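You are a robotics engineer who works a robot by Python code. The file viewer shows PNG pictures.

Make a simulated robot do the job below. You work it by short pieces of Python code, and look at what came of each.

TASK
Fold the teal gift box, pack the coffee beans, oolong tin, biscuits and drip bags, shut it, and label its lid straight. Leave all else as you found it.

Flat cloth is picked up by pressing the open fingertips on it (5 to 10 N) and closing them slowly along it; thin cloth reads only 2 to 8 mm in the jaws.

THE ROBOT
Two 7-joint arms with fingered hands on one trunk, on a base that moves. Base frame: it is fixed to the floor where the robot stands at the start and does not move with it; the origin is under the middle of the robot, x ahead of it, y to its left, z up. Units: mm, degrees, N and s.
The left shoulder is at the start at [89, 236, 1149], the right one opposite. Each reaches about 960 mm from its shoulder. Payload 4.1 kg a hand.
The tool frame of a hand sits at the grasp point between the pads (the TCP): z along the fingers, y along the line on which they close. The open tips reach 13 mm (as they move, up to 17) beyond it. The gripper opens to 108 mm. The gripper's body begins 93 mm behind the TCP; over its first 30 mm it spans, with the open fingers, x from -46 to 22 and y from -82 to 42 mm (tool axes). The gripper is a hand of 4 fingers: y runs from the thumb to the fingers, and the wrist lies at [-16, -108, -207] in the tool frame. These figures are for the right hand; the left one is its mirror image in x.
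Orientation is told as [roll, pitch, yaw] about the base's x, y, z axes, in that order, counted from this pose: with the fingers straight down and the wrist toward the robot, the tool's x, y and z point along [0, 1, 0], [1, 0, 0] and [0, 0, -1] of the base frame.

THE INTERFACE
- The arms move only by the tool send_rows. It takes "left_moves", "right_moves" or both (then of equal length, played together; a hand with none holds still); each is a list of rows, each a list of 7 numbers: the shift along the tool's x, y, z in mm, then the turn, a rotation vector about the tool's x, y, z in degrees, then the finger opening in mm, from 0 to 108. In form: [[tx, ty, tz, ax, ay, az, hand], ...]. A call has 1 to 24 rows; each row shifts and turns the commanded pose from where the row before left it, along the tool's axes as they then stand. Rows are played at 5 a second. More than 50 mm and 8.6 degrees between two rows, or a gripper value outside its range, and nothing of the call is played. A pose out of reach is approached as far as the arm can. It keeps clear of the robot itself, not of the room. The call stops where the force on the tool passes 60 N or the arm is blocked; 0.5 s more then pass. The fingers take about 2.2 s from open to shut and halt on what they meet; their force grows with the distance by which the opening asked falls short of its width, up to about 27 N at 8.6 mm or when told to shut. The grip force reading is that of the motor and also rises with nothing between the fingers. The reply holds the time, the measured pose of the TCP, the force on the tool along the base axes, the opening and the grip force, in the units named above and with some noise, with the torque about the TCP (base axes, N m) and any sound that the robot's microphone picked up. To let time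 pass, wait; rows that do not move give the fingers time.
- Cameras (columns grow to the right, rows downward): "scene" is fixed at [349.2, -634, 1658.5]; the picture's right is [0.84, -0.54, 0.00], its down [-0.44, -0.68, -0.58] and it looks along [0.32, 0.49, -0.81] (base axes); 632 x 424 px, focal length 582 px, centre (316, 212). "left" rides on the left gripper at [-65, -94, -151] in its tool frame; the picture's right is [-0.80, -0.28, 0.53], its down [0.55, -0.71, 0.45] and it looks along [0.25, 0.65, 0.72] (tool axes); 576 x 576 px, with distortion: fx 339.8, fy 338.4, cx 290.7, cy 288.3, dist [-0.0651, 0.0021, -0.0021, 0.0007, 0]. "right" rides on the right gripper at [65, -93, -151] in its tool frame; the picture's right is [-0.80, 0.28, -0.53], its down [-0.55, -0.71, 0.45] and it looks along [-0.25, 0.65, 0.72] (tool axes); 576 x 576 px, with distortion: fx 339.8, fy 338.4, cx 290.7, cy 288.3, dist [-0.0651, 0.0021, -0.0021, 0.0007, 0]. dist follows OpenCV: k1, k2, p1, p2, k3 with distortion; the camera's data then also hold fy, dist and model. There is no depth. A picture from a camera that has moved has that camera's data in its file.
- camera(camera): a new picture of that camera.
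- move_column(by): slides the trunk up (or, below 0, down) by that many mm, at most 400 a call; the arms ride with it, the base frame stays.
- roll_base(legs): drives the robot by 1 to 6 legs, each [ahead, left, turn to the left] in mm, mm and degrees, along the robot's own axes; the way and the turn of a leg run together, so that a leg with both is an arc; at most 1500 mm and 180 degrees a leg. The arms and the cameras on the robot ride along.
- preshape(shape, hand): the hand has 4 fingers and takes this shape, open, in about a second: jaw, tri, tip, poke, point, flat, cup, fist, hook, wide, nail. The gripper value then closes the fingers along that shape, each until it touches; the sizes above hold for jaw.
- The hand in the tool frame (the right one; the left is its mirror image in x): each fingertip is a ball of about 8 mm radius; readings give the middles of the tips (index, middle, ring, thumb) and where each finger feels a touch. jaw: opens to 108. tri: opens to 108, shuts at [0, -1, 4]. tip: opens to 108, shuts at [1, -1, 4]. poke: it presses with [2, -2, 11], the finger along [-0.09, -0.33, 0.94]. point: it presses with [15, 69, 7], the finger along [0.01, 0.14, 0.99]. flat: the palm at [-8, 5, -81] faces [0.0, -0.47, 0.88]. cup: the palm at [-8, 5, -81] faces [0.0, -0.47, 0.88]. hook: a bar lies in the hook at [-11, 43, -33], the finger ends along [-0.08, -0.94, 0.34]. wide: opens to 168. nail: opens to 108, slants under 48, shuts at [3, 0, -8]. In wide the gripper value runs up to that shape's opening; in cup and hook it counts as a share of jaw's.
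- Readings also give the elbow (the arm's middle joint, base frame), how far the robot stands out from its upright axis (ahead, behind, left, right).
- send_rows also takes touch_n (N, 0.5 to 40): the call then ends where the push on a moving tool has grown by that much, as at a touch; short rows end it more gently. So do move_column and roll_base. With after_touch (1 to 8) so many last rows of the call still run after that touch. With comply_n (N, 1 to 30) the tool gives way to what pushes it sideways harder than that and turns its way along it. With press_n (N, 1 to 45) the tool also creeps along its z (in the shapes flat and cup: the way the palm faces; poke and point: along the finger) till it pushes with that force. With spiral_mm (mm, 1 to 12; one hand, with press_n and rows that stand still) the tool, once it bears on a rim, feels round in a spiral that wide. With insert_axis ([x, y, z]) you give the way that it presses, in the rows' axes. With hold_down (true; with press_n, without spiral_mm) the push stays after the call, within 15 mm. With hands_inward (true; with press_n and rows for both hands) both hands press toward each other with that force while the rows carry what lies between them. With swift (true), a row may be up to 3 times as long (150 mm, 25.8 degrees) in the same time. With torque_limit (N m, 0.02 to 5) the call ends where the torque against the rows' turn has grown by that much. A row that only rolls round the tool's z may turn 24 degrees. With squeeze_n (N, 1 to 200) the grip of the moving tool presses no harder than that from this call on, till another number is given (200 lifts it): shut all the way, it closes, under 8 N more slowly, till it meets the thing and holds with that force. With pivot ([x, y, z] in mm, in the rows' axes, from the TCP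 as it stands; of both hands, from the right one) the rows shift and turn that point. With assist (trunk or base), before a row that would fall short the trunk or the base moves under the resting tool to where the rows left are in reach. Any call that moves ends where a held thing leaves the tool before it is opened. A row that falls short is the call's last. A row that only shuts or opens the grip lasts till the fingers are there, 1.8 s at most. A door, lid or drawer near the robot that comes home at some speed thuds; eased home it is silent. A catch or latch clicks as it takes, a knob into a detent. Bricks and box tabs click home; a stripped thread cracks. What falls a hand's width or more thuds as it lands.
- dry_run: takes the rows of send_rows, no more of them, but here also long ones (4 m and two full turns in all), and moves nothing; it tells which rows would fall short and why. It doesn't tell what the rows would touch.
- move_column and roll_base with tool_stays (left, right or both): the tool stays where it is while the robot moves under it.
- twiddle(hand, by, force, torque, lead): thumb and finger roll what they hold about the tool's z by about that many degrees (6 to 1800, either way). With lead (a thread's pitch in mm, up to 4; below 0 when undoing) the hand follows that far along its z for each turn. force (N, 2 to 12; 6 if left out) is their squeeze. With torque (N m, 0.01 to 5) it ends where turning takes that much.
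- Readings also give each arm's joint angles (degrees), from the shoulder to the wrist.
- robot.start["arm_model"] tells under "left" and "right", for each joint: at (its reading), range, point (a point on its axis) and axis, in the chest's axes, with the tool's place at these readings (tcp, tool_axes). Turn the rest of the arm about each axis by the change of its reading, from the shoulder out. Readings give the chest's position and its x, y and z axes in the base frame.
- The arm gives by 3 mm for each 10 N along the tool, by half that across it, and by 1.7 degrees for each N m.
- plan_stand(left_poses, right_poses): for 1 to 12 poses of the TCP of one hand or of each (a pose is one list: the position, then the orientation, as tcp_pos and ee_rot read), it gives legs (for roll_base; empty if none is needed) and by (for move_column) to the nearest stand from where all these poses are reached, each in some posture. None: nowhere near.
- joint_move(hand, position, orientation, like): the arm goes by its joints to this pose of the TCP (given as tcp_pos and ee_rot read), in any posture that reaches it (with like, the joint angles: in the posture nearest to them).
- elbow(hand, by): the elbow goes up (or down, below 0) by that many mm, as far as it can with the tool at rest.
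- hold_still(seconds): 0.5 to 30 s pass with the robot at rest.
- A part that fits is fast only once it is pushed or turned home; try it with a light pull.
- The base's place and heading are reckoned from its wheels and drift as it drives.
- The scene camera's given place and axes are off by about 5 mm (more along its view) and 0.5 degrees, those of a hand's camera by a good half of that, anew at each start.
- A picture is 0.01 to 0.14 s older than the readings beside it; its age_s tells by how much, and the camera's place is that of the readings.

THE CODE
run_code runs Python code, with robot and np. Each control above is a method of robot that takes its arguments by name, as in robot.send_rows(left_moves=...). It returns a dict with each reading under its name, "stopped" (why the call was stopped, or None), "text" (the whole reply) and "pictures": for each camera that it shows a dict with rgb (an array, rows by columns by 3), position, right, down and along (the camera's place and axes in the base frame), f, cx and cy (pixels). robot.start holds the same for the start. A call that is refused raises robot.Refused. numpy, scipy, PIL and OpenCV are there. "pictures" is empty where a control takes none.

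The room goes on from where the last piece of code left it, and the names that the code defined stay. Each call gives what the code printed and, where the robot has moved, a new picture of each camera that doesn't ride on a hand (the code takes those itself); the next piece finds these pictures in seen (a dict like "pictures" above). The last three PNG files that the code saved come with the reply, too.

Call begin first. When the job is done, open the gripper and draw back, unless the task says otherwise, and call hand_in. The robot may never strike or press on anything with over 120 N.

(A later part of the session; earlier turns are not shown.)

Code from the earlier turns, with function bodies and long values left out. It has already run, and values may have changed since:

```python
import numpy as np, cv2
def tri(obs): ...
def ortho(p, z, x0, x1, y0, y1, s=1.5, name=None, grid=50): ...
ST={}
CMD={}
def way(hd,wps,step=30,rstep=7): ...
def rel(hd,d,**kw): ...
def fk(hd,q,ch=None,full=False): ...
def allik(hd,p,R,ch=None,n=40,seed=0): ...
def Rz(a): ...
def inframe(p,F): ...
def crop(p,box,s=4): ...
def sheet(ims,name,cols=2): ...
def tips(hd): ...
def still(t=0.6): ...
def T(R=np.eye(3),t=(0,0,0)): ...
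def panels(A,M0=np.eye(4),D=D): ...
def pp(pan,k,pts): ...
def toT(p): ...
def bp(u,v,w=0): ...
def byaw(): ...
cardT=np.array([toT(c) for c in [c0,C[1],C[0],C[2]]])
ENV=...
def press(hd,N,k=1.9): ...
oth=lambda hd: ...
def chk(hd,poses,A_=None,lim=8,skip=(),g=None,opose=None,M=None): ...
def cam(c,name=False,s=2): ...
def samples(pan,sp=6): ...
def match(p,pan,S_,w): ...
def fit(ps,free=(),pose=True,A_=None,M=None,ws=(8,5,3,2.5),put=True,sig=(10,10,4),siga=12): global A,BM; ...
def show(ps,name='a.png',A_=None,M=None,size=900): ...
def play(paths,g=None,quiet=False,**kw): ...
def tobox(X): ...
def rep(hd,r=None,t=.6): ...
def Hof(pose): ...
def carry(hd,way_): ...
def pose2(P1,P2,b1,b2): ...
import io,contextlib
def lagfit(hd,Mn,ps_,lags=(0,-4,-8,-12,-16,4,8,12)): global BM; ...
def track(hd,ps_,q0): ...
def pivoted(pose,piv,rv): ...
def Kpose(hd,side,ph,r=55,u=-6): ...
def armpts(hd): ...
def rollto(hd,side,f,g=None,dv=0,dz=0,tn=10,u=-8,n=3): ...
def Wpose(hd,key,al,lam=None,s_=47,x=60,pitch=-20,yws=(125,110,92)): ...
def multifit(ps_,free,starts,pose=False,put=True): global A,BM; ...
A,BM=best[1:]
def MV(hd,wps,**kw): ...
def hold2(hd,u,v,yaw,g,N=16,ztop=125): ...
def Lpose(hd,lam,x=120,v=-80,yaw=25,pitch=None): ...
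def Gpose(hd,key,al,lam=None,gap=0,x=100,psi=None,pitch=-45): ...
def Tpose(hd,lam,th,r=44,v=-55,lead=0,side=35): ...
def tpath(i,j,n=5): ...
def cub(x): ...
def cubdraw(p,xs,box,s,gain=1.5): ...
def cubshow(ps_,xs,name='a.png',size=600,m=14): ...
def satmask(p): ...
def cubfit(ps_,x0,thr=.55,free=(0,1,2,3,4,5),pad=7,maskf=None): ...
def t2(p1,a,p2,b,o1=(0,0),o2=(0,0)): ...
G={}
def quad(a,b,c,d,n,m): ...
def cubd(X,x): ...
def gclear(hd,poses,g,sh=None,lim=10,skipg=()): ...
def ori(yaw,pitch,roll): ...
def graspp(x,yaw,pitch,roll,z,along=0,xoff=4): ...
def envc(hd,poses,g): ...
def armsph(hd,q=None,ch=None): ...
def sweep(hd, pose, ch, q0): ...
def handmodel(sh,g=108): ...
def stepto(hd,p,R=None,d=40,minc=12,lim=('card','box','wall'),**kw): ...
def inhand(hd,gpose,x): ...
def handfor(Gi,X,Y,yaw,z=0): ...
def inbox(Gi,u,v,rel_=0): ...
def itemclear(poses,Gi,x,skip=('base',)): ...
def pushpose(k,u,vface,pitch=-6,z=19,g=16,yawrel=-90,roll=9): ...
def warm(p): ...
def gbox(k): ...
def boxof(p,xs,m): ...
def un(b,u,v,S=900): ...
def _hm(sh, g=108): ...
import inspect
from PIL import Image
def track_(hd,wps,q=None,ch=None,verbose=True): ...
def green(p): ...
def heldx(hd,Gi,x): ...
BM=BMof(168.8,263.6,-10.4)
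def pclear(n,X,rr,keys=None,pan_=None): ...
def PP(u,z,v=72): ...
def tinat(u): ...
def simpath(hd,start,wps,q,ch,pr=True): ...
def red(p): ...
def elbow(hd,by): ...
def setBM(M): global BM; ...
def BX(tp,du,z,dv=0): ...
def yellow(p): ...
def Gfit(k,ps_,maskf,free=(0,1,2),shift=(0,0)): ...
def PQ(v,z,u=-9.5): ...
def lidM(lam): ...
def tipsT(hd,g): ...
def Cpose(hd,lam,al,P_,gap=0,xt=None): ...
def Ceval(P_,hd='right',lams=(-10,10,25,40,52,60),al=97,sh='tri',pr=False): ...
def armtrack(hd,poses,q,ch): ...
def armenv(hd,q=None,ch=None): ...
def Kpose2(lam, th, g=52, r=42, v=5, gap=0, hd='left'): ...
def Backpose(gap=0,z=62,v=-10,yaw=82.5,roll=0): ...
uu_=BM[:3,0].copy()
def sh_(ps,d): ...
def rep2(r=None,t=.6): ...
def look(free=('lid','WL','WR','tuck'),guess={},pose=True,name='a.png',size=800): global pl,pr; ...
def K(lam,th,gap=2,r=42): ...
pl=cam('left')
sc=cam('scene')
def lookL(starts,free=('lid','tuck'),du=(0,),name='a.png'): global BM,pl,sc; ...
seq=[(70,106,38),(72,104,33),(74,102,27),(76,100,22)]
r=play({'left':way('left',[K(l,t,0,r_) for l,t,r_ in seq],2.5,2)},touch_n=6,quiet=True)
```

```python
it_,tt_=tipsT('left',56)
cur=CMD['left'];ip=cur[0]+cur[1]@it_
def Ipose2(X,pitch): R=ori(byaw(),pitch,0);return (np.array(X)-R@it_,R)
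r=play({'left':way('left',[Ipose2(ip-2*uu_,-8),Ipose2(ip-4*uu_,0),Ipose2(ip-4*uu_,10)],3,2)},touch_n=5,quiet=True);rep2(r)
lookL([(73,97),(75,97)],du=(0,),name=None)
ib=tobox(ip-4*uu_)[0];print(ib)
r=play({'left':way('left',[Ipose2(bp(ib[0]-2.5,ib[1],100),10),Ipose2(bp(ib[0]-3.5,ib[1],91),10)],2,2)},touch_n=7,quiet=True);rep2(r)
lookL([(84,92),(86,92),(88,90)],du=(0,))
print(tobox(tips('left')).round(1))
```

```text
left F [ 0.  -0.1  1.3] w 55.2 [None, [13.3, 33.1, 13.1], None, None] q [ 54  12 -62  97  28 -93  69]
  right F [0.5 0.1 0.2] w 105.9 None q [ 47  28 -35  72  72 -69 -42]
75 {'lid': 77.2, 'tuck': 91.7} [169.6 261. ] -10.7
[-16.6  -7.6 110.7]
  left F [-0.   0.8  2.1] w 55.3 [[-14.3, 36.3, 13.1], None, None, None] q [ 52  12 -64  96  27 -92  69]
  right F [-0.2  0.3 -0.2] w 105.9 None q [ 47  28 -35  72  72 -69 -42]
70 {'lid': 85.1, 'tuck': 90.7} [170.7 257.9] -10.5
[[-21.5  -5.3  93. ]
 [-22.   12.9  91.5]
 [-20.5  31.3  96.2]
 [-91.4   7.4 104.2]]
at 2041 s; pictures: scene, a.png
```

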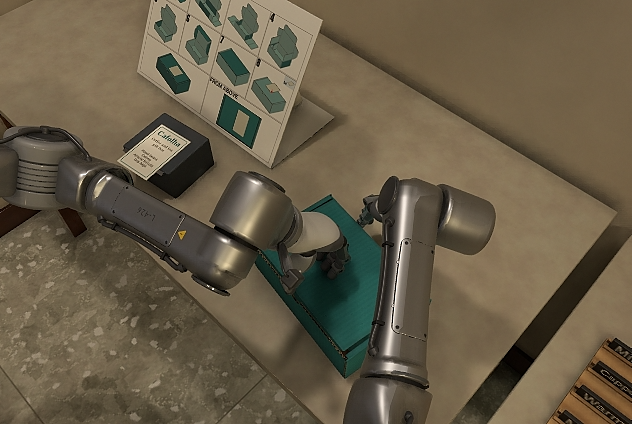

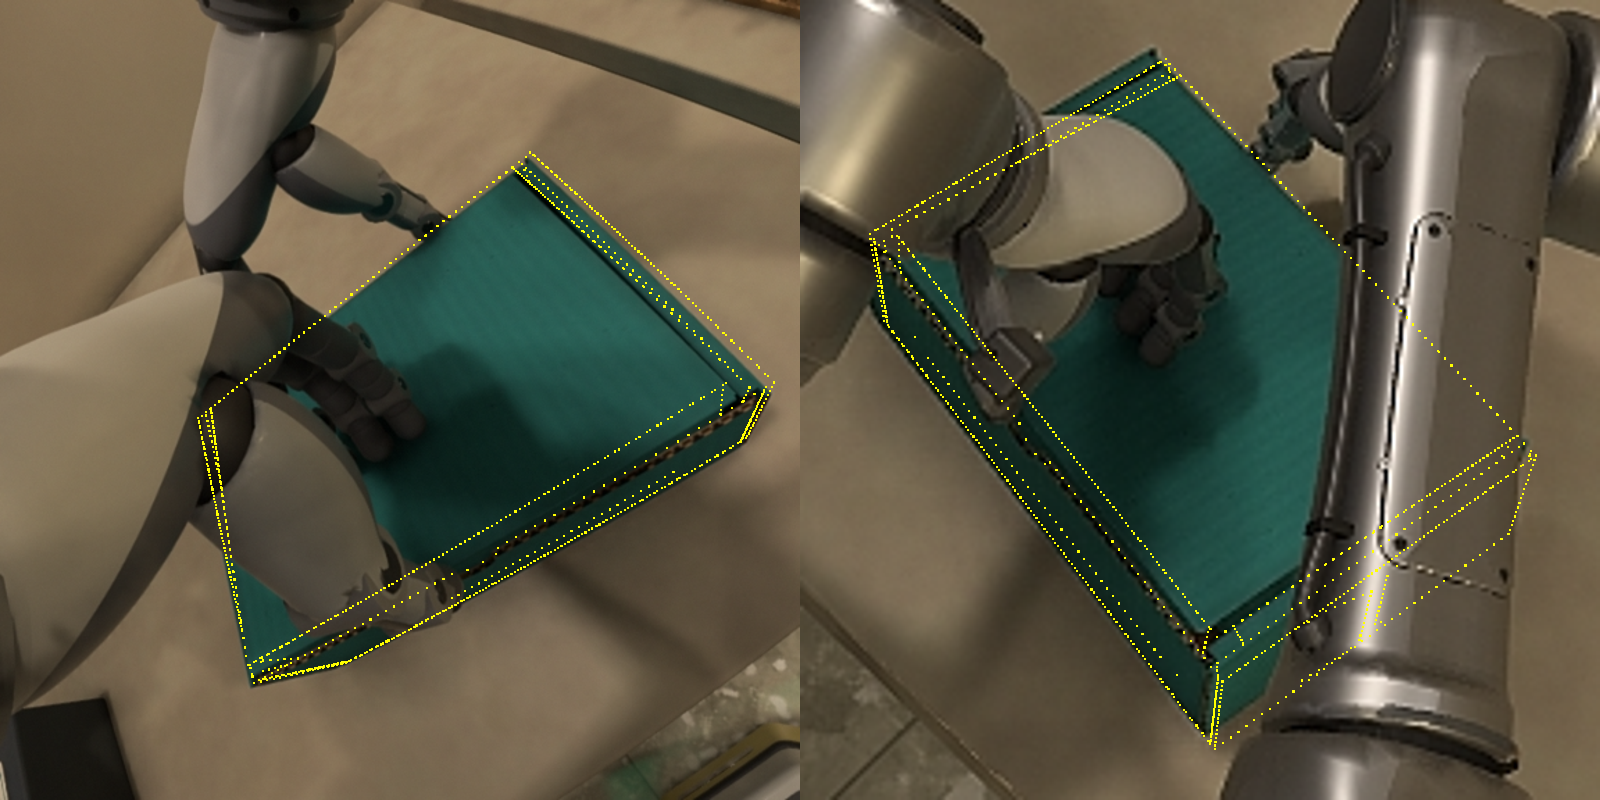

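```python
r=rel('left',[0,0,-14],step=1,touch_n=8,quiet=True);rep2(r);print(tobox(tips('left')).round(1))
lookL([(90,90),(92,90)],du=(0,),free=('lid','F'),name='a.png')
```

```text
t=2044.7 stop=stopped in row 14 (left hand): the force on the tool changed by as muc
  left p=[117.3 272.1  94.6] r=[  0.    9.2 -11.3] F=[ 0.4 -0.1  2.6] w=56.3 gf=0.1 q=[ 52  12 -64  96  26 -90  69]
  > left_touch: [[-13.2, 38.8, 12.8], -, -, -]
  left F [-0.4 -1.2  2.4] w 56.7 [[-12.9, 39.0, 11.5], None, None, None] q [ 52  11 -64  95  26 -91  69]
  right F [0.5 0.1 0.1] w 105.9 None q [ 47  28 -35  72  72 -69 -42]
[[-20.6  -5.8  83.4]
 [-21.9  13.   83.8]
 [-22.   30.   87.6]
 [-92.8   5.7  95.9]]
85 {'lid': 85.3, 'F': 88.8} [169.8 258.2] -10.6
at 2045 s; pictures: scene, a.png
```

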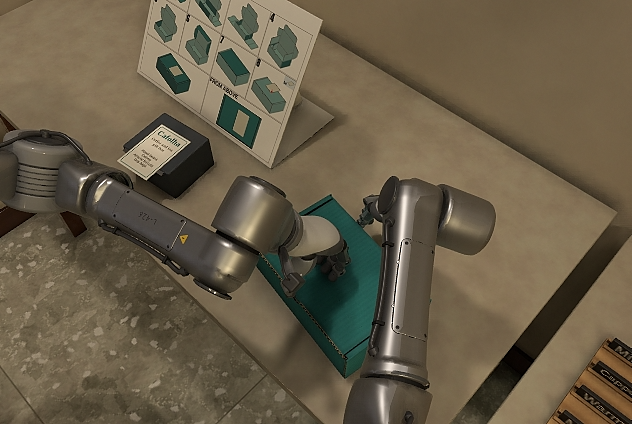

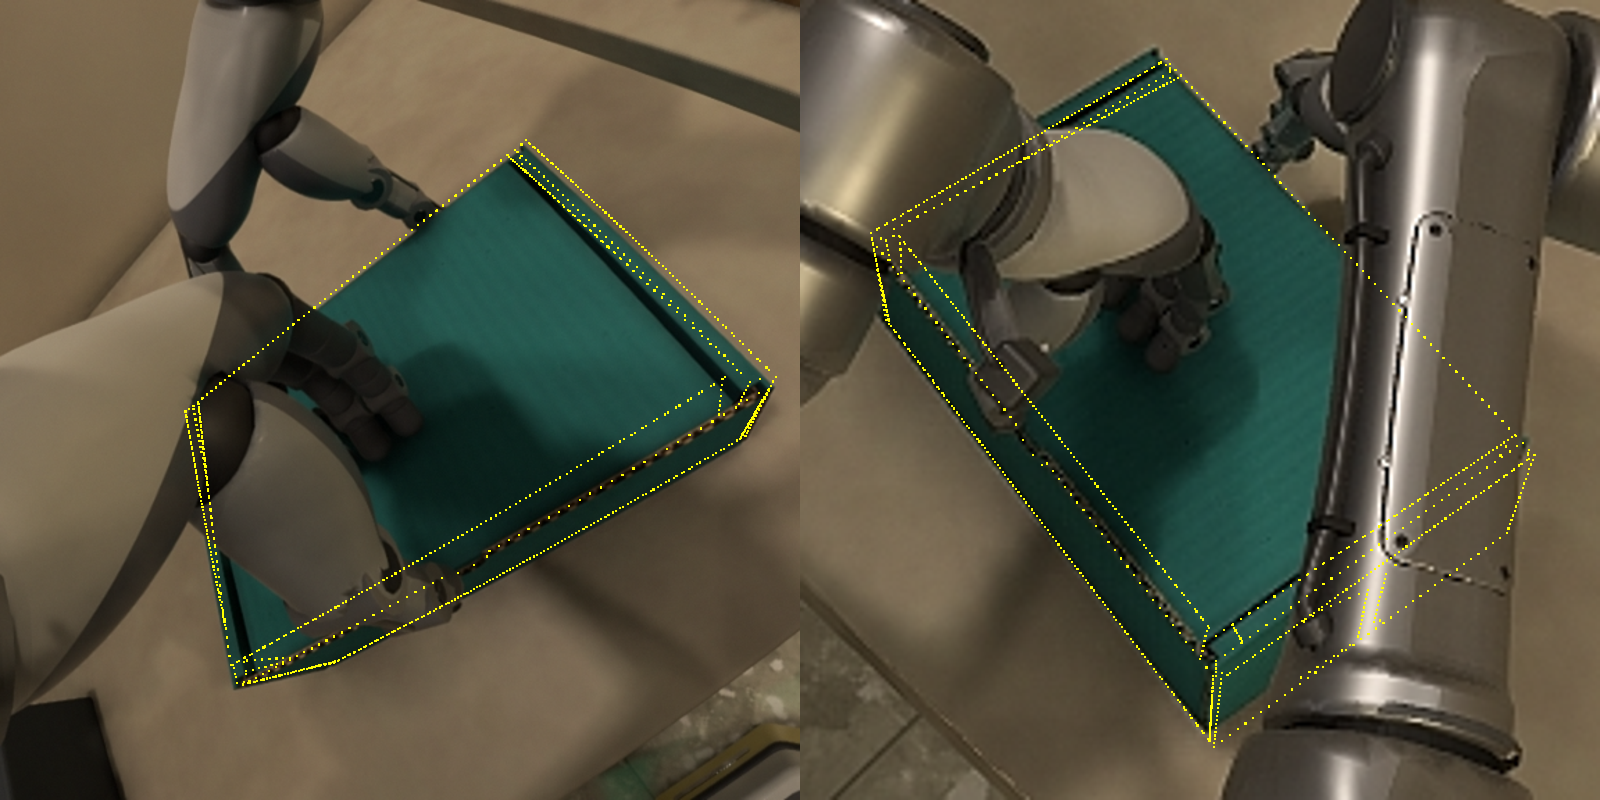

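```python
r=press('left',8,2.5);r=still(2.);print([l for l in r['text'].split('\n') if 'heard' in l],tobox(tips('left')).round(1))
r=rel('left',[0,0,8],step=1,quiet=True);rep2(r);print(tobox(tips('left')).round(1))
r=rel('left',[0,0,30],step=4,quiet=True)
A.update(lid=89.,tuck=90.,F=89.)
r=rel('right',8*uu_,step=3,quiet=True);r=rel('right',[0,0,110]+8*uu_,step=10,quiet=True)
stepto('right',bp(-60,-230,170),ori(byaw()+40,-25,0),d=70,minc=30)
stepto('left',bp(-130,60,190),ori(byaw()-10,-15,0),d=70,minc=30)
still(1.)
pl=cam('left');pr=cam('right');sc=cam('scene')
sheet([crop(pl,(0,0,576,576),1.5),crop(pr,(0,0,576,576),1.5)],'a.png');crop(sc,(220,170,460,400),4).save('b.png')
```

```text
t=2047.5 stop=
  left p=[118.1 270.6  93.1] r=[ -0.2   9.5 -10.8] F=[ 0.4 -0.4  7.3] w=55.9 gf=0.1 q=[ 51  11 -64  95  26 -90  70]
  > left_mean force: [1.64, -0.39, 7.77]
  > left_touch: [[-11.2, 36.5, 13.3], -, -, -]
  > right_mean force: [0.73, -0.36, -0.05]
[] [[-19.1  -5.5  82.1]
 [-18.6  12.3  83.7]
 [-18.8  29.2  87.6]
 [-89.6   4.8  95. ]]
  left F [0.1 0.2 0.2] w 56.2 None q [ 52  11 -64  96  26 -92  69]
  right F [ 0.4 -0.1  0.1] w 105.9 None q [ 47  28 -35  72  72 -69 -42]
[[-21.4  -5.8  89.3]
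 [-20.3  13.7  89.3]
 [-20.5  30.6  93.2]
 [-91.3   6.2 101.3]]
[ 68.  40. 169.] {'card': 673, 'wall': 664, 'box': 254, 'cam': 425, 'disp': 634, 'table': 243} elbow [-409. -124.  201.] [ -5.  44.   0. 130.  52. -51.  -3.]
[ 53. 338. 190.] {'card': 379, 'wall': 667, 'box': 249, 'cam': 625, 'disp': 170, 'table': 198} elbow [-96. 731. 260.] [ 47.  29. -71. 129.   4. -91.  74.]
at 2069 s; pictures: scene, a.png, b.png
```

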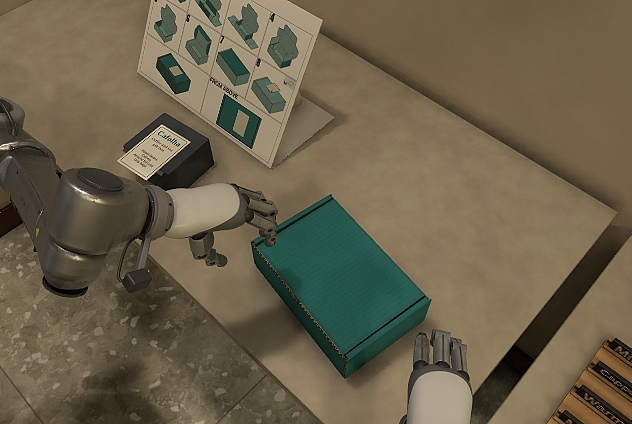

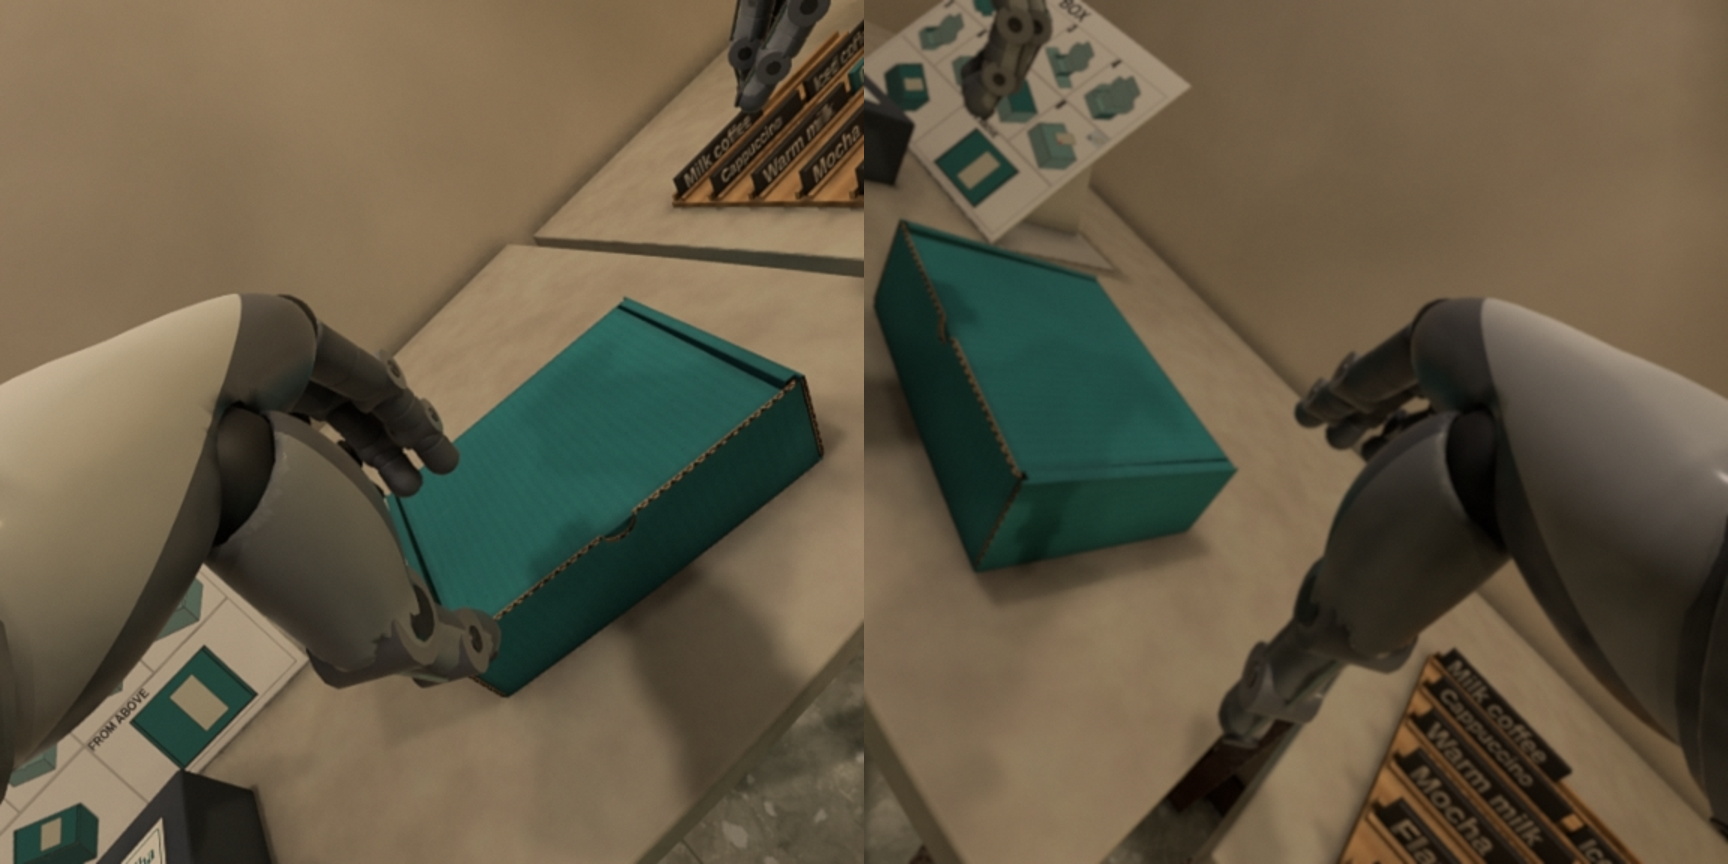

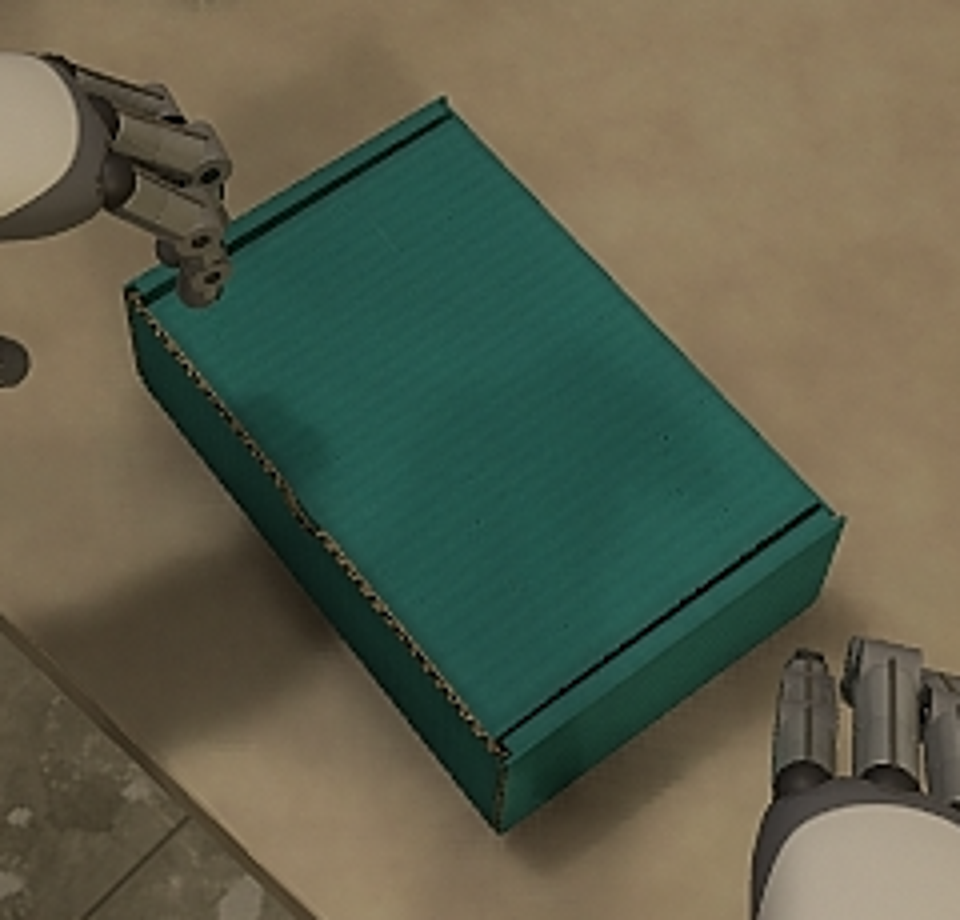

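```python
A.update(lid=91.5,tuck=89.,F=90.,WL=89.5,WR=89.5)
fit([pl,pr],['lid','F']);uu_=BM[:3,0].copy();vv_=BM[:3,1].copy()
h='left'
stepto(h,(110,560,230),ori(0,-30,0),d=60,minc=30)
stepto(h,(150,700,220),ori(0,-35,0),d=60,minc=30);still(.6)
c1=cam('left');Image.fromarray(c1['rgb']).resize((1152,1152),Image.LANCZOS).save('a.png')
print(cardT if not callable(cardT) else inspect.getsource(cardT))
```

```text
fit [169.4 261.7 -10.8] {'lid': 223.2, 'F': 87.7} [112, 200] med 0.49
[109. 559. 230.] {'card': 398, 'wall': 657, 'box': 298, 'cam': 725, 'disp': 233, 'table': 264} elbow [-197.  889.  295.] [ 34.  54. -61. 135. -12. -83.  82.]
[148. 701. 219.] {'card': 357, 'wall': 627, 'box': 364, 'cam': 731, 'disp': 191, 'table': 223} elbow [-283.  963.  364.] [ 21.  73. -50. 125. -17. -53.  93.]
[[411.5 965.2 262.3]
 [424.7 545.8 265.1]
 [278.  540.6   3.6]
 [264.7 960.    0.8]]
at 2078 s; pictures: scene, a.png
```

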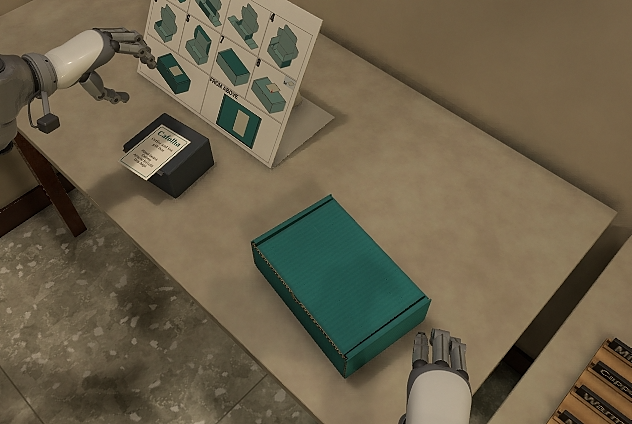

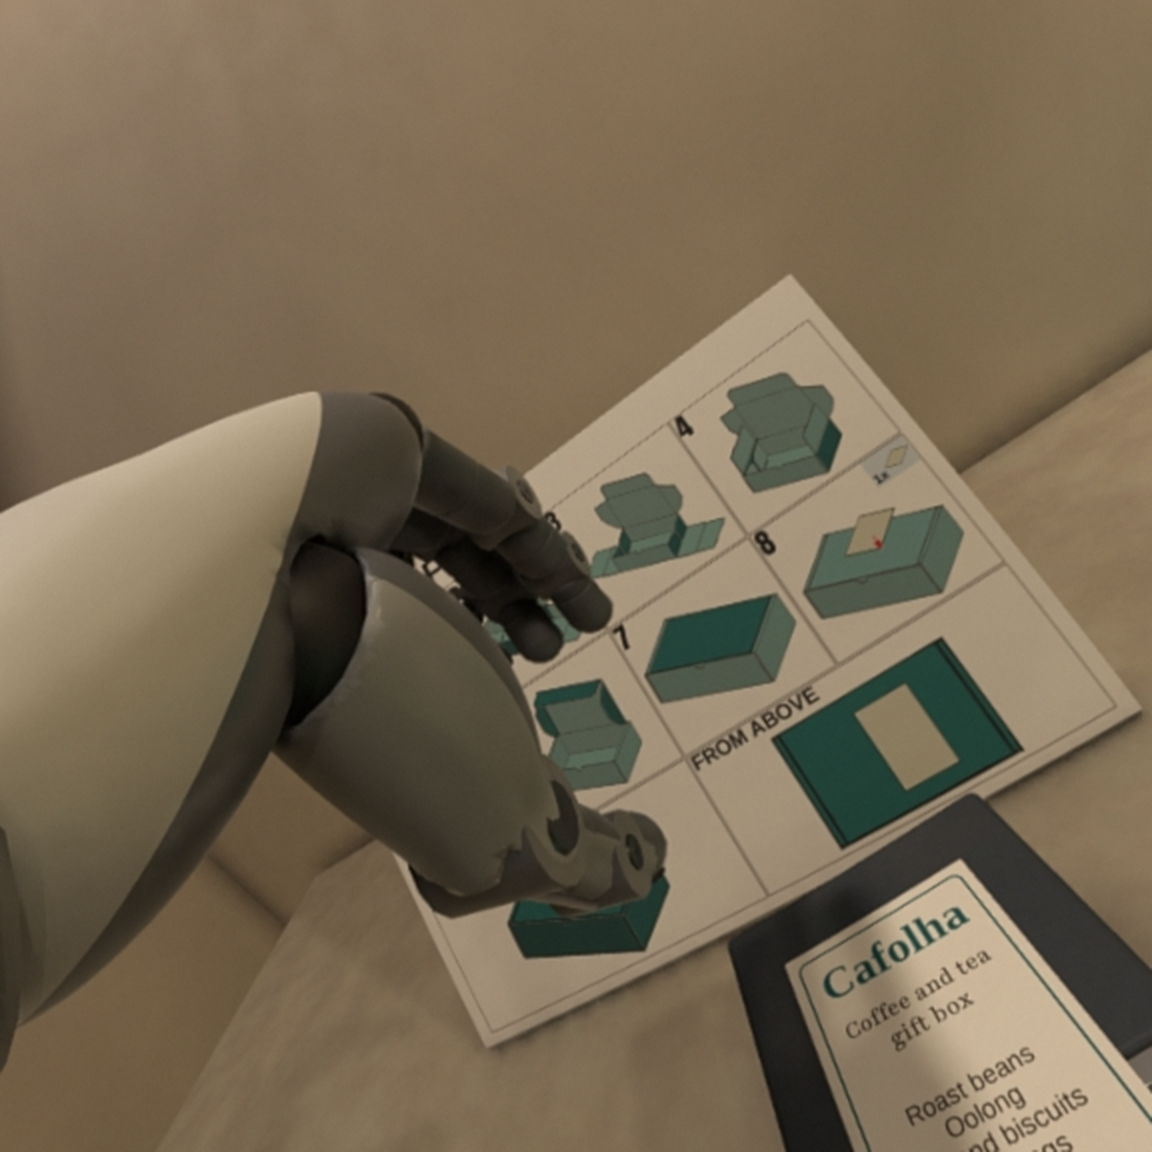

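```python
A.update(lid=91.5,F=89.5)
stepto(h,(190,690,170),ori(0,-30,0),d=40,minc=30);still(.6)
c2=cam('left')
# card plane frame
e_=np.array([287,539,0.]);f_=np.array([276,963,0.]);g_=np.array([434,539,265.])
ex_=(g_-e_)/np.linalg.norm(g_-e_);ey_=(f_-e_);ey_-=ex_*(ey_@ex_);ey_/=np.linalg.norm(ey_)
Fc=(e_,np.stack([ex_,ey_,np.cross(ex_,ey_)],1))
ims=[ortho(inframe(c,Fc),0,0,200,0,220,4.5,None,0) for c in(c1,c2)];sheet(ims,'a.png')
stepto(h,(110,760,170),ori(0,0,0),d=40,minc=30);still(.6)
d1=cam('left');Image.fromarray(d1['rgb']).resize((1152,1152),Image.LANCZOS).save('b.png')
```

```text
[189. 690. 168.] {'card': 294, 'wall': 577, 'box': 320, 'cam': 729, 'disp': 135, 'table': 179} elbow [-250.  940.  331.] [ 27.  66. -55. 115. -12. -51.  89.]
[109. 761. 170.] {'card': 330, 'wall': 585, 'box': 413, 'cam': 726, 'disp': 210, 'table': 285} elbow [-262.  978.  460.] [ 40.  84. -63. 124.  38. -52.  71.]
at 2085 s; pictures: scene, a.png, b.png
```

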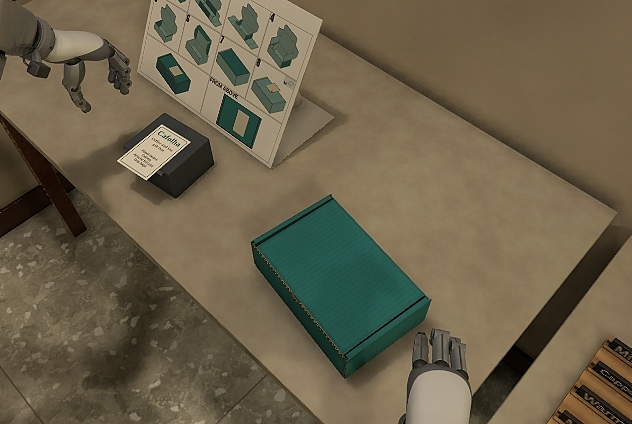

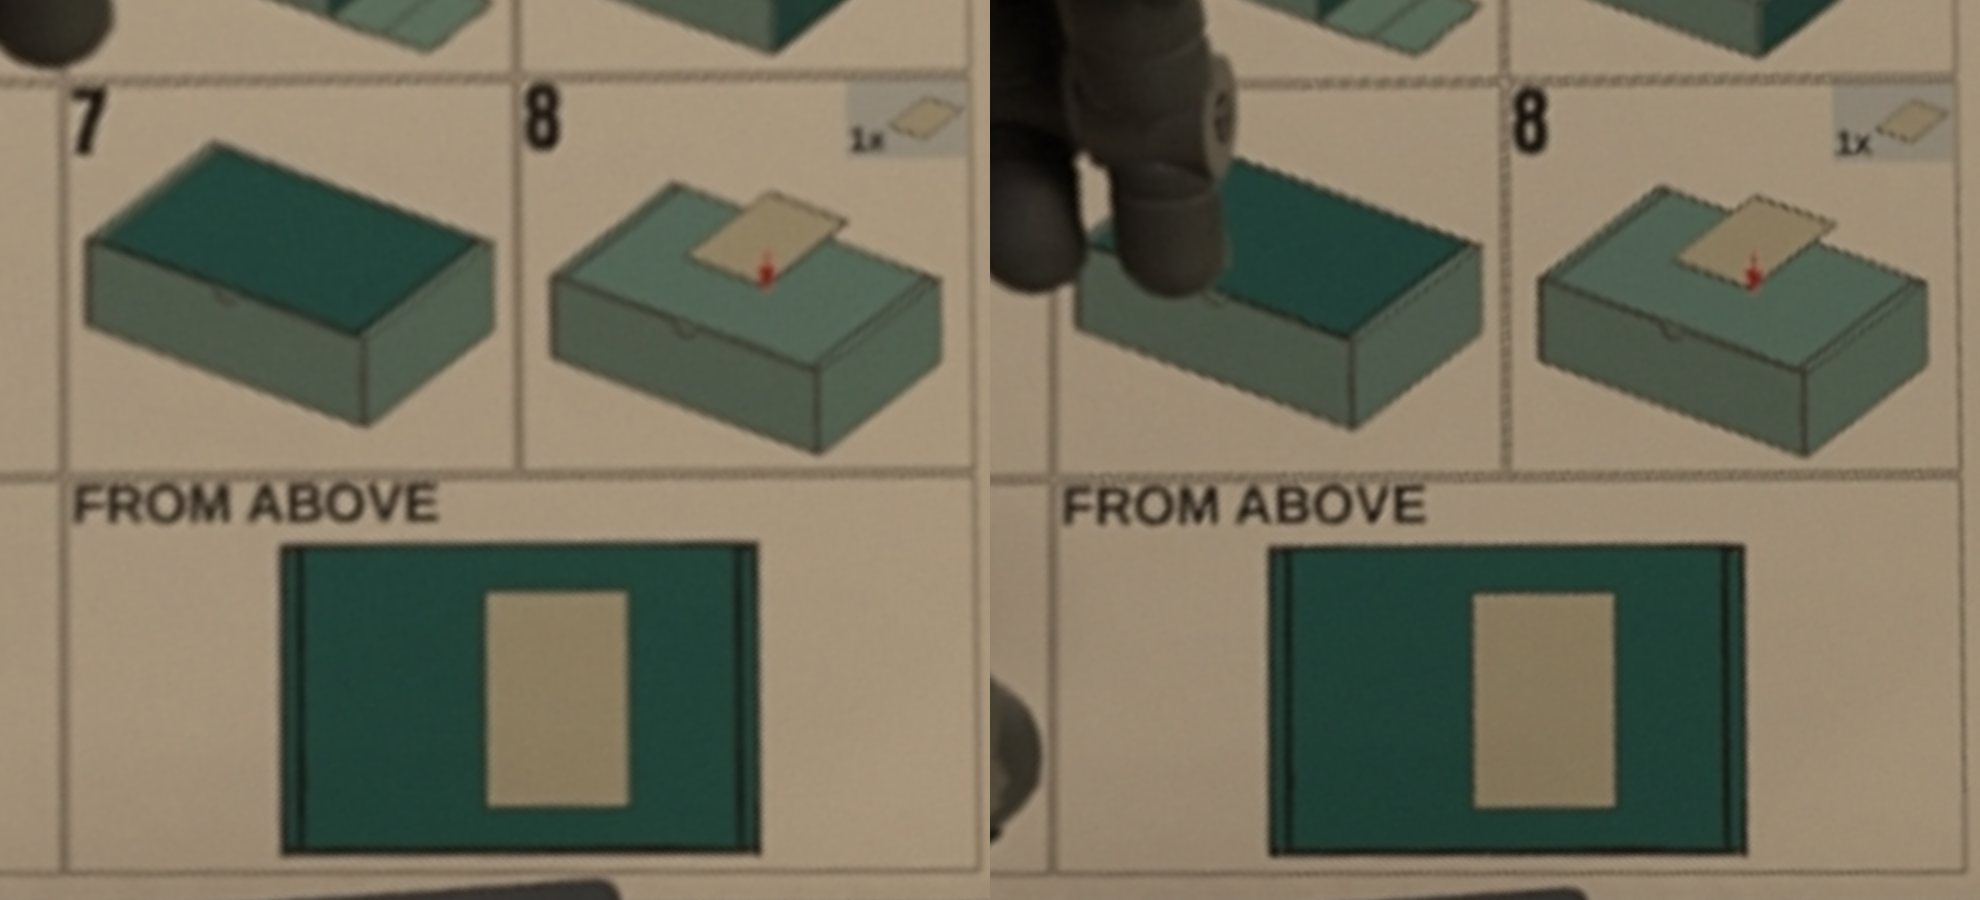

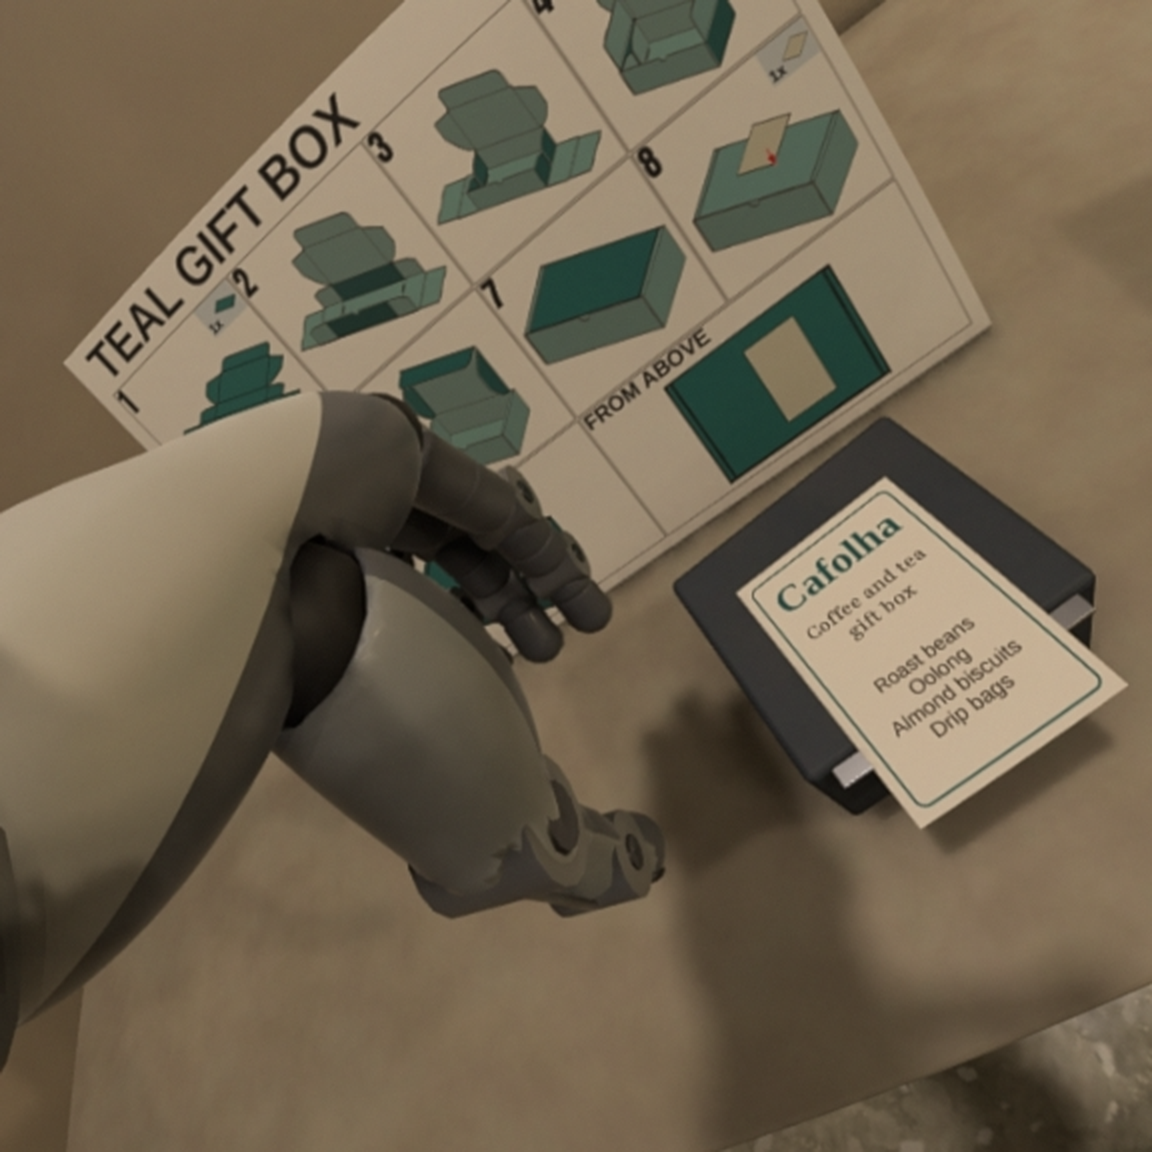

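```python
stepto(h,(110,800,110),ori(-10,-15,0),d=40,minc=30);still(.6);d2=cam('left')
print(chk(h,[(np.array([60,830,70.]),ori(-40,-40,0))],lim=60))
stepto(h,(90,830,75),ori(-35,-35,0),d=40,minc=30);still(.6);d3=cam('left')
sheet([crop(d2,(0,0,576,576),1.6),crop(d3,(0,0,576,576),1.6)],'a.png');print(d2['position'],d3['position'])
```

```text
[107. 801. 109.] {'card': 318, 'wall': 621, 'box': 433, 'cam': 730, 'disp': 156, 'table': 195} elbow [-323.  989.  416.] [ 16.  82. -53. 112.   3. -24.  80.]
{'table': (38.0, 'ttip', 0), 'disp': (47.0, 'itip', 0)}
[ 86. 829.  75.] {'card': 302, 'wall': 651, 'box': 508, 'cam': 734, 'disp': 179, 'table': 115} elbow [-393.  954.  298.] [ -5.  64. -25.  86. -13.  27.  65.]
[-25.7 759.5 230.1] [-79.8 868.5 145.5]
at 2092 s; pictures: scene, a.png
```

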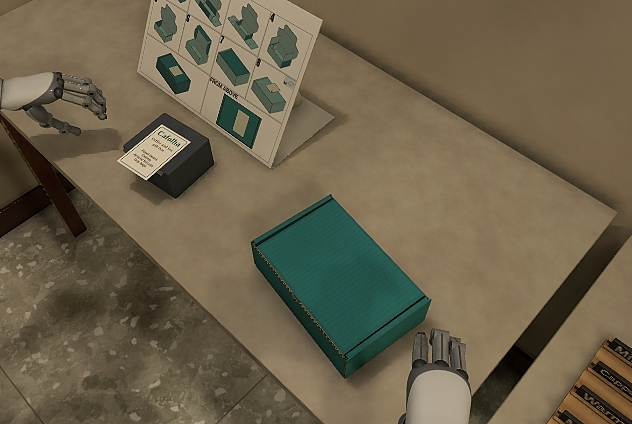

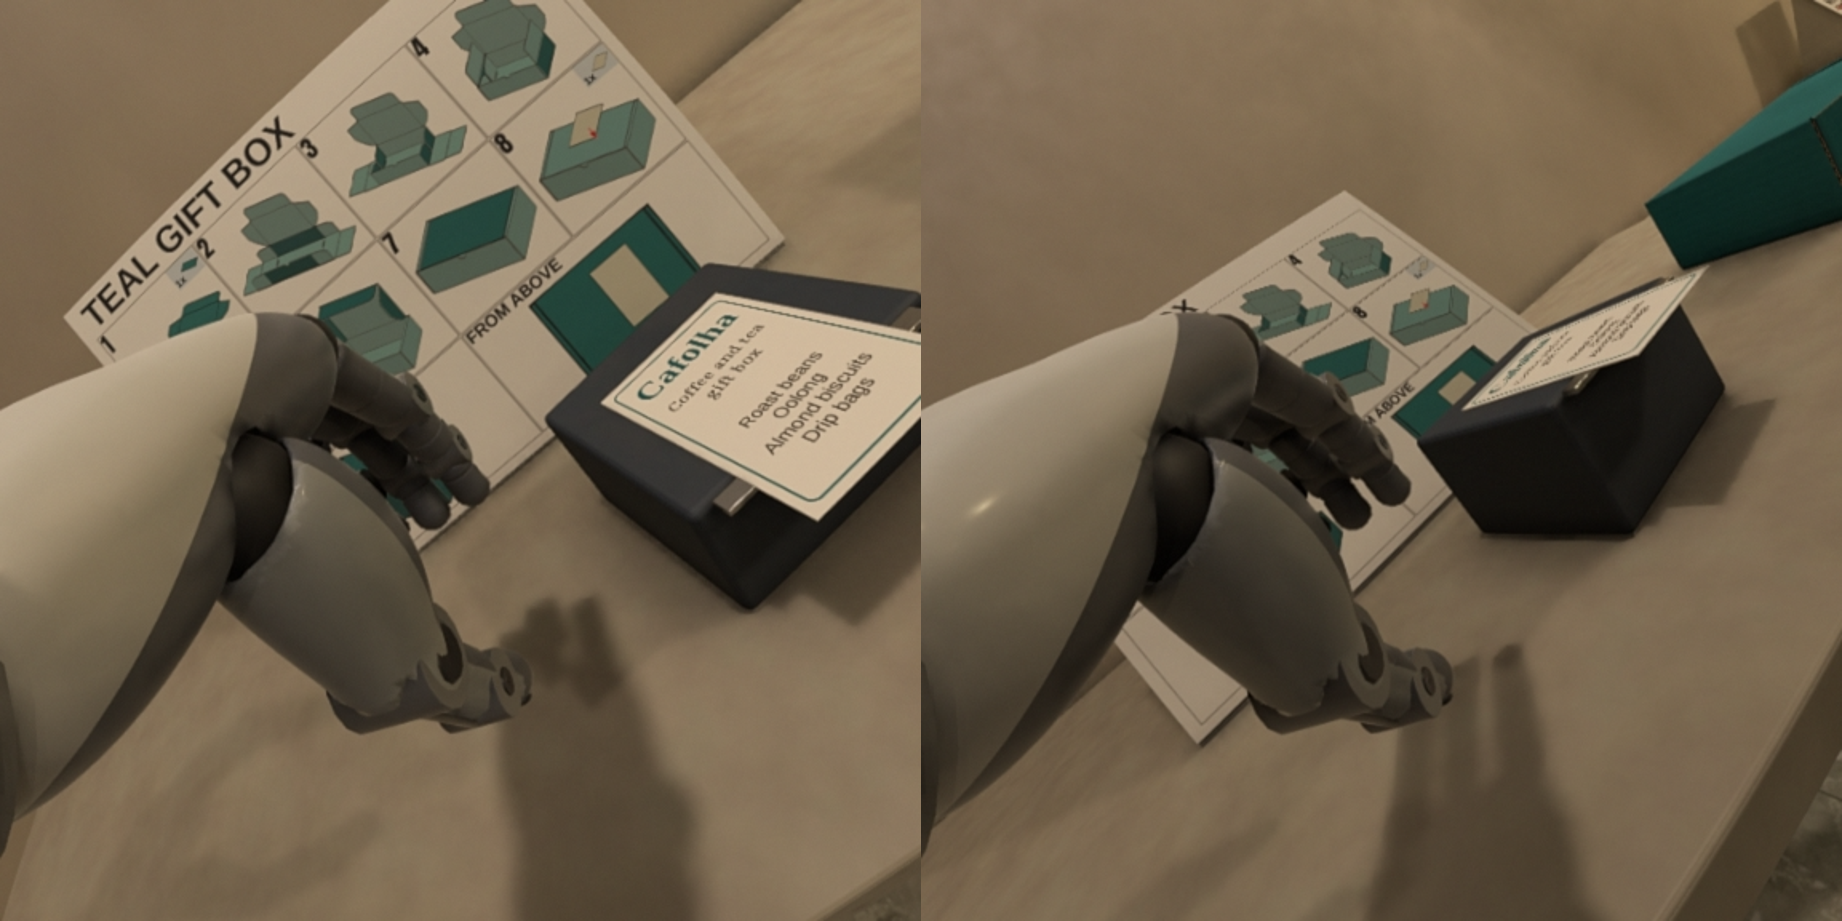

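```python
def o_(p,u,v,s): return (p,u/s-.5,v/s-.5)
pts={'FL':[o_(d1,737,593,2),o_(d2,601,403,1.6),o_(d3,1462-921,409,1.6),o_(c1,785,965,2)],
'FR':[o_(d1,885,478,2),o_(d2,717,293,1.6),o_(c1,961,858,2)],
'NR':[o_(d1,1128,685,2),o_(d3,1709-921,266,1.6)],
'NL':[o_(d1,922,828,2),o_(d2,818,521,1.6),o_(d3,1638-921,355,1.6)],
'barL':[o_(d1,846,788,2),o_(d2,730,515,1.6),o_(d3,1572-921,396,1.6)],
'baseNL':[o_(d2,750,608,1.6),o_(d3,1633-921,535,1.6),o_(d1,858,813,2)]}
LP={}
for k,v in pts.items(): X,e=tri(v);LP[k]=X;print(k,X,e)
print(np.linalg.norm(LP['FL']-LP['NL']),np.linalg.norm(LP['NL']-LP['NR']),np.linalg.norm(LP['FL']-LP['FR']),np.degrees(np.arctan2(*(LP['FL']-LP['NL'])[[1,0]])),np.degrees(np.arctan2(*(LP['FR']-LP['NR'])[[1,0]])))
sheet([crop(d3,(300,140,520,360),4.5),crop(d2,(340,160,576,396),4.2)],'a.png')
```

```text
FL [179.9 719.7  74.6] [0.6, 0.4, 0.4, 0.7]
FR [188.2 644.5  74.3] [1.2, 0.2, 1.1]
NR [ 75.4 632.9  73.6] [0.0, 0.0]
NL [ 67.4 707.6  73.6] [0.2, 0.3, 0.2]
barL [ 91.3 722.7  70.3] [1.0, 0.7, 1.3]
baseNL [ 99.4 730.9  -1.6] [1.2, 0.5, 0.7]
113.15325890136792 75.12715887081053 75.65725345265983 6.138880056017734 5.871479424403646
at 2092 s; pictures: a.png
```

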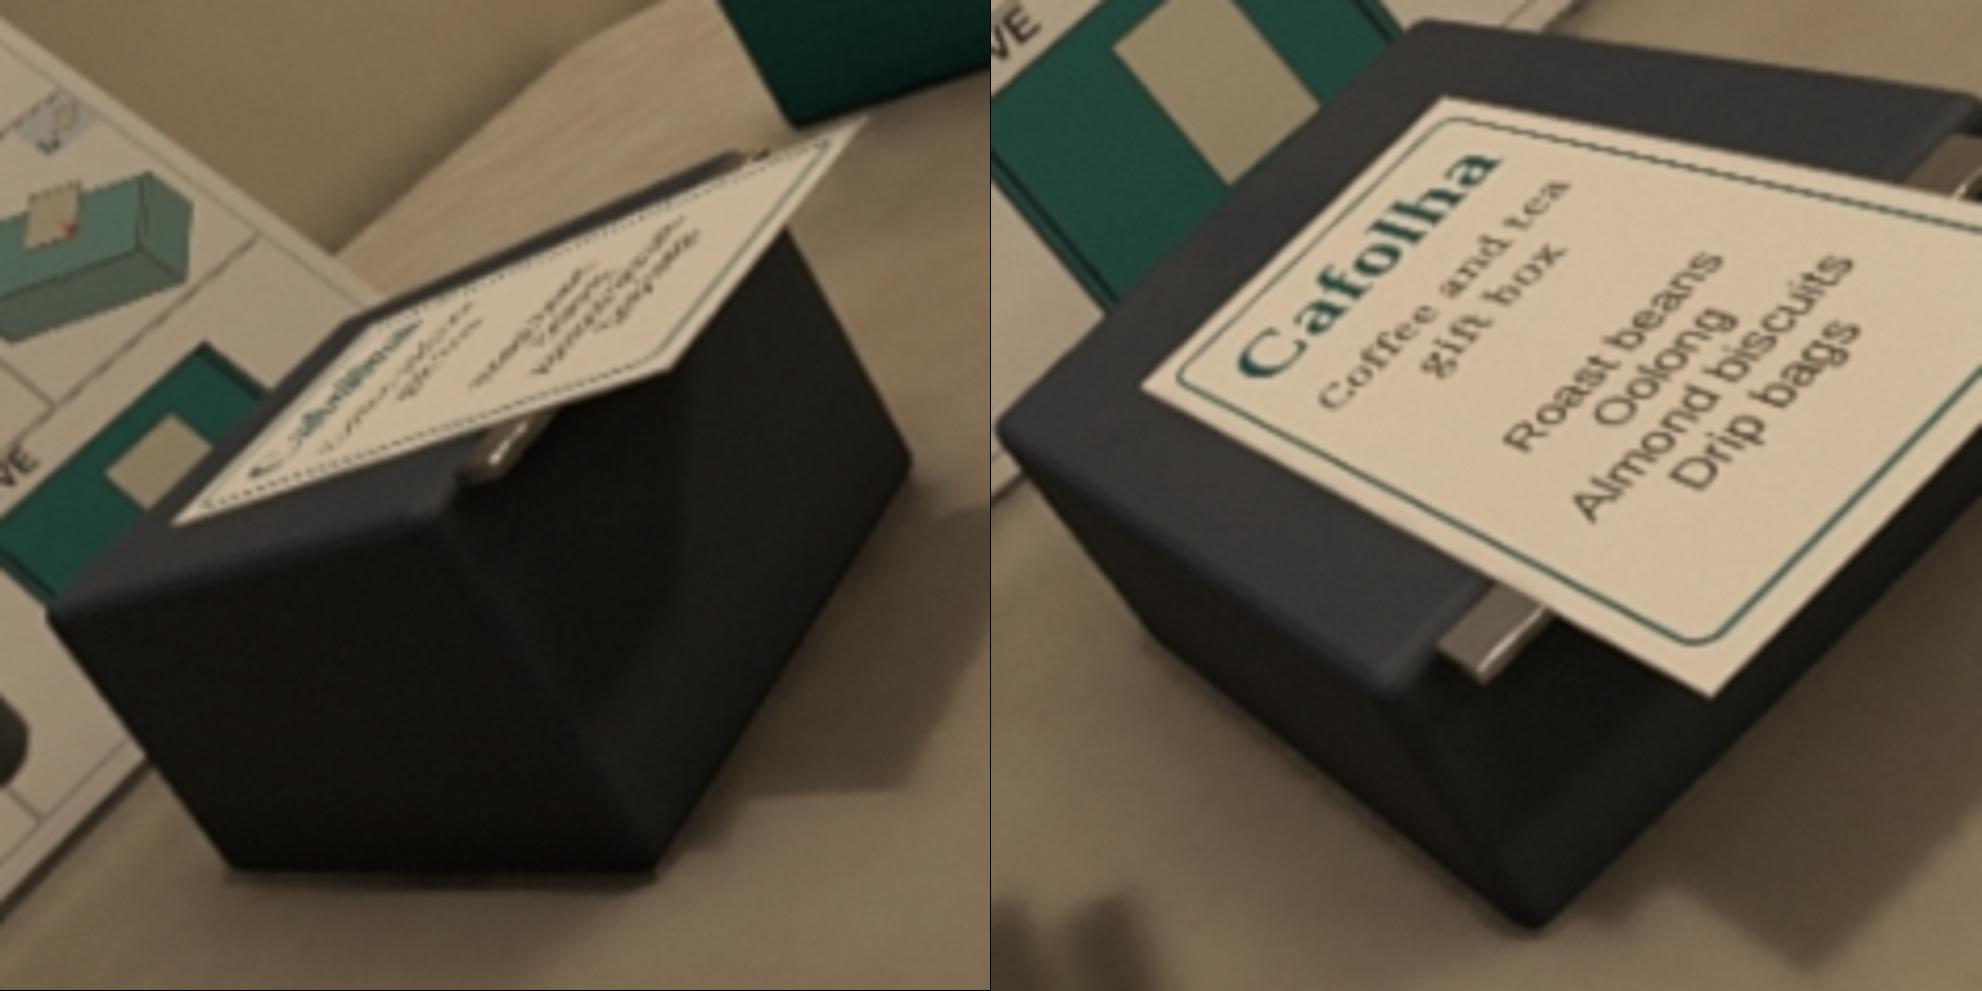

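```python
LY=6.0;LN=np.array([71.4,670.3,73.6]);lx=Rz(LY)[:,0];ly=Rz(LY)[:,1]
# the dispenser as a turned cuboid instead of the coarse axis-aligned one
cD=LN+lx*(34+60)+ly*0;G['disp']=np.array([cD[0],cD[1],LY,120,116,73.]);ENV_disp0=ENV['disp']
cubshow([d1,d2,d3],[G['disp']],m=20)
pk=(LN+8*lx+[0,0,.5],ori(LY,-90,0))
def plc(slope,h_=33): return (bp(57-106*np.cos(np.radians(slope)),-20,76+h_),ori(byaw(),-90+slope,0))
prs=(bp(45,-20,88),ori(byaw()+75,0,0))
q0=np.array(ST['left_joint angles']);print(q0,toT(ST['chest position']),fk('left',q0,None,True)[2][1])
for cx,cy,cz in((-467,375,478),(-600,375,478),(-600,375,350),(-600,375,250),(-680,375,300),(-560,375,330),(-560,300,330),(-620,300,330)):
    ch=(np.array([cx,cy,cz*1.]),np.eye(3));out=[]
    for ps in(pk,plc(20)):
        s=allik('left',*ps,ch=ch,n=10);s=[(round(m),q.round().astype(int).tolist(),armenv('left',q,ch)['table']) for m,q,e in s[:1]];out.append(s)
    s=allik('right',*prs,ch=ch,n=8)
    print(cx,cy,cz,out,round(s[0][0]) if s else None)
```

```text
[ -4.6  64.3 -24.7  86.4 -12.6  27.   64.7] [-468.8  377.3  477.2] [-402.7  617.5  477.2]
-467 375 478 [[(28, [-10, 5, -11, 85, 16, 54, -16], 35)], [(28, [23, 5, -64, 70, -96, -60, 118], 26)]] 29
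-600 375 478 [[(27, [10, 4, -6, 64, 17, 55, -14], 35)], [(23, [38, 0, -57, 46, -99, -54, 135], 30)]] 15
-600 375 350 [[(28, [22, 44, -50, 77, -99, -70, 144], 35)], [(24, [35, 1, -47, 69, -88, -44, 108], 26)]] 20
-600 375 250 [[(38, [16, 42, -31, 92, -101, -52, 134], 35)], [(23, [94, 17, -120, 89, -16, -92, 139], 32)]] 21
-680 375 300 [[(26, [17, 3, 1, 86, 22, 26, -23], 34)], [(25, [88, 12, -122, 66, -18, -79, 146], 35)]] None
-560 375 330 [[(31, [11, 41, -36, 88, -108, -61, 141], 34)], [(24, [31, 1, -48, 78, -84, -45, 98], 27)]] 13
-560 300 330 [[(39, [-1, 22, -9, 105, 51, 33, -38], 34)], [(31, [25, 8, -42, 87, -83, -38, 97], 28)]] 10
-620 300 330 [[(45, [7, 22, -10, 95, 51, 34, -36], 34)], [(30, [32, 7, -39, 76, -87, -35, 106], 26)]] 20
at 2092 s; pictures: a.png
```

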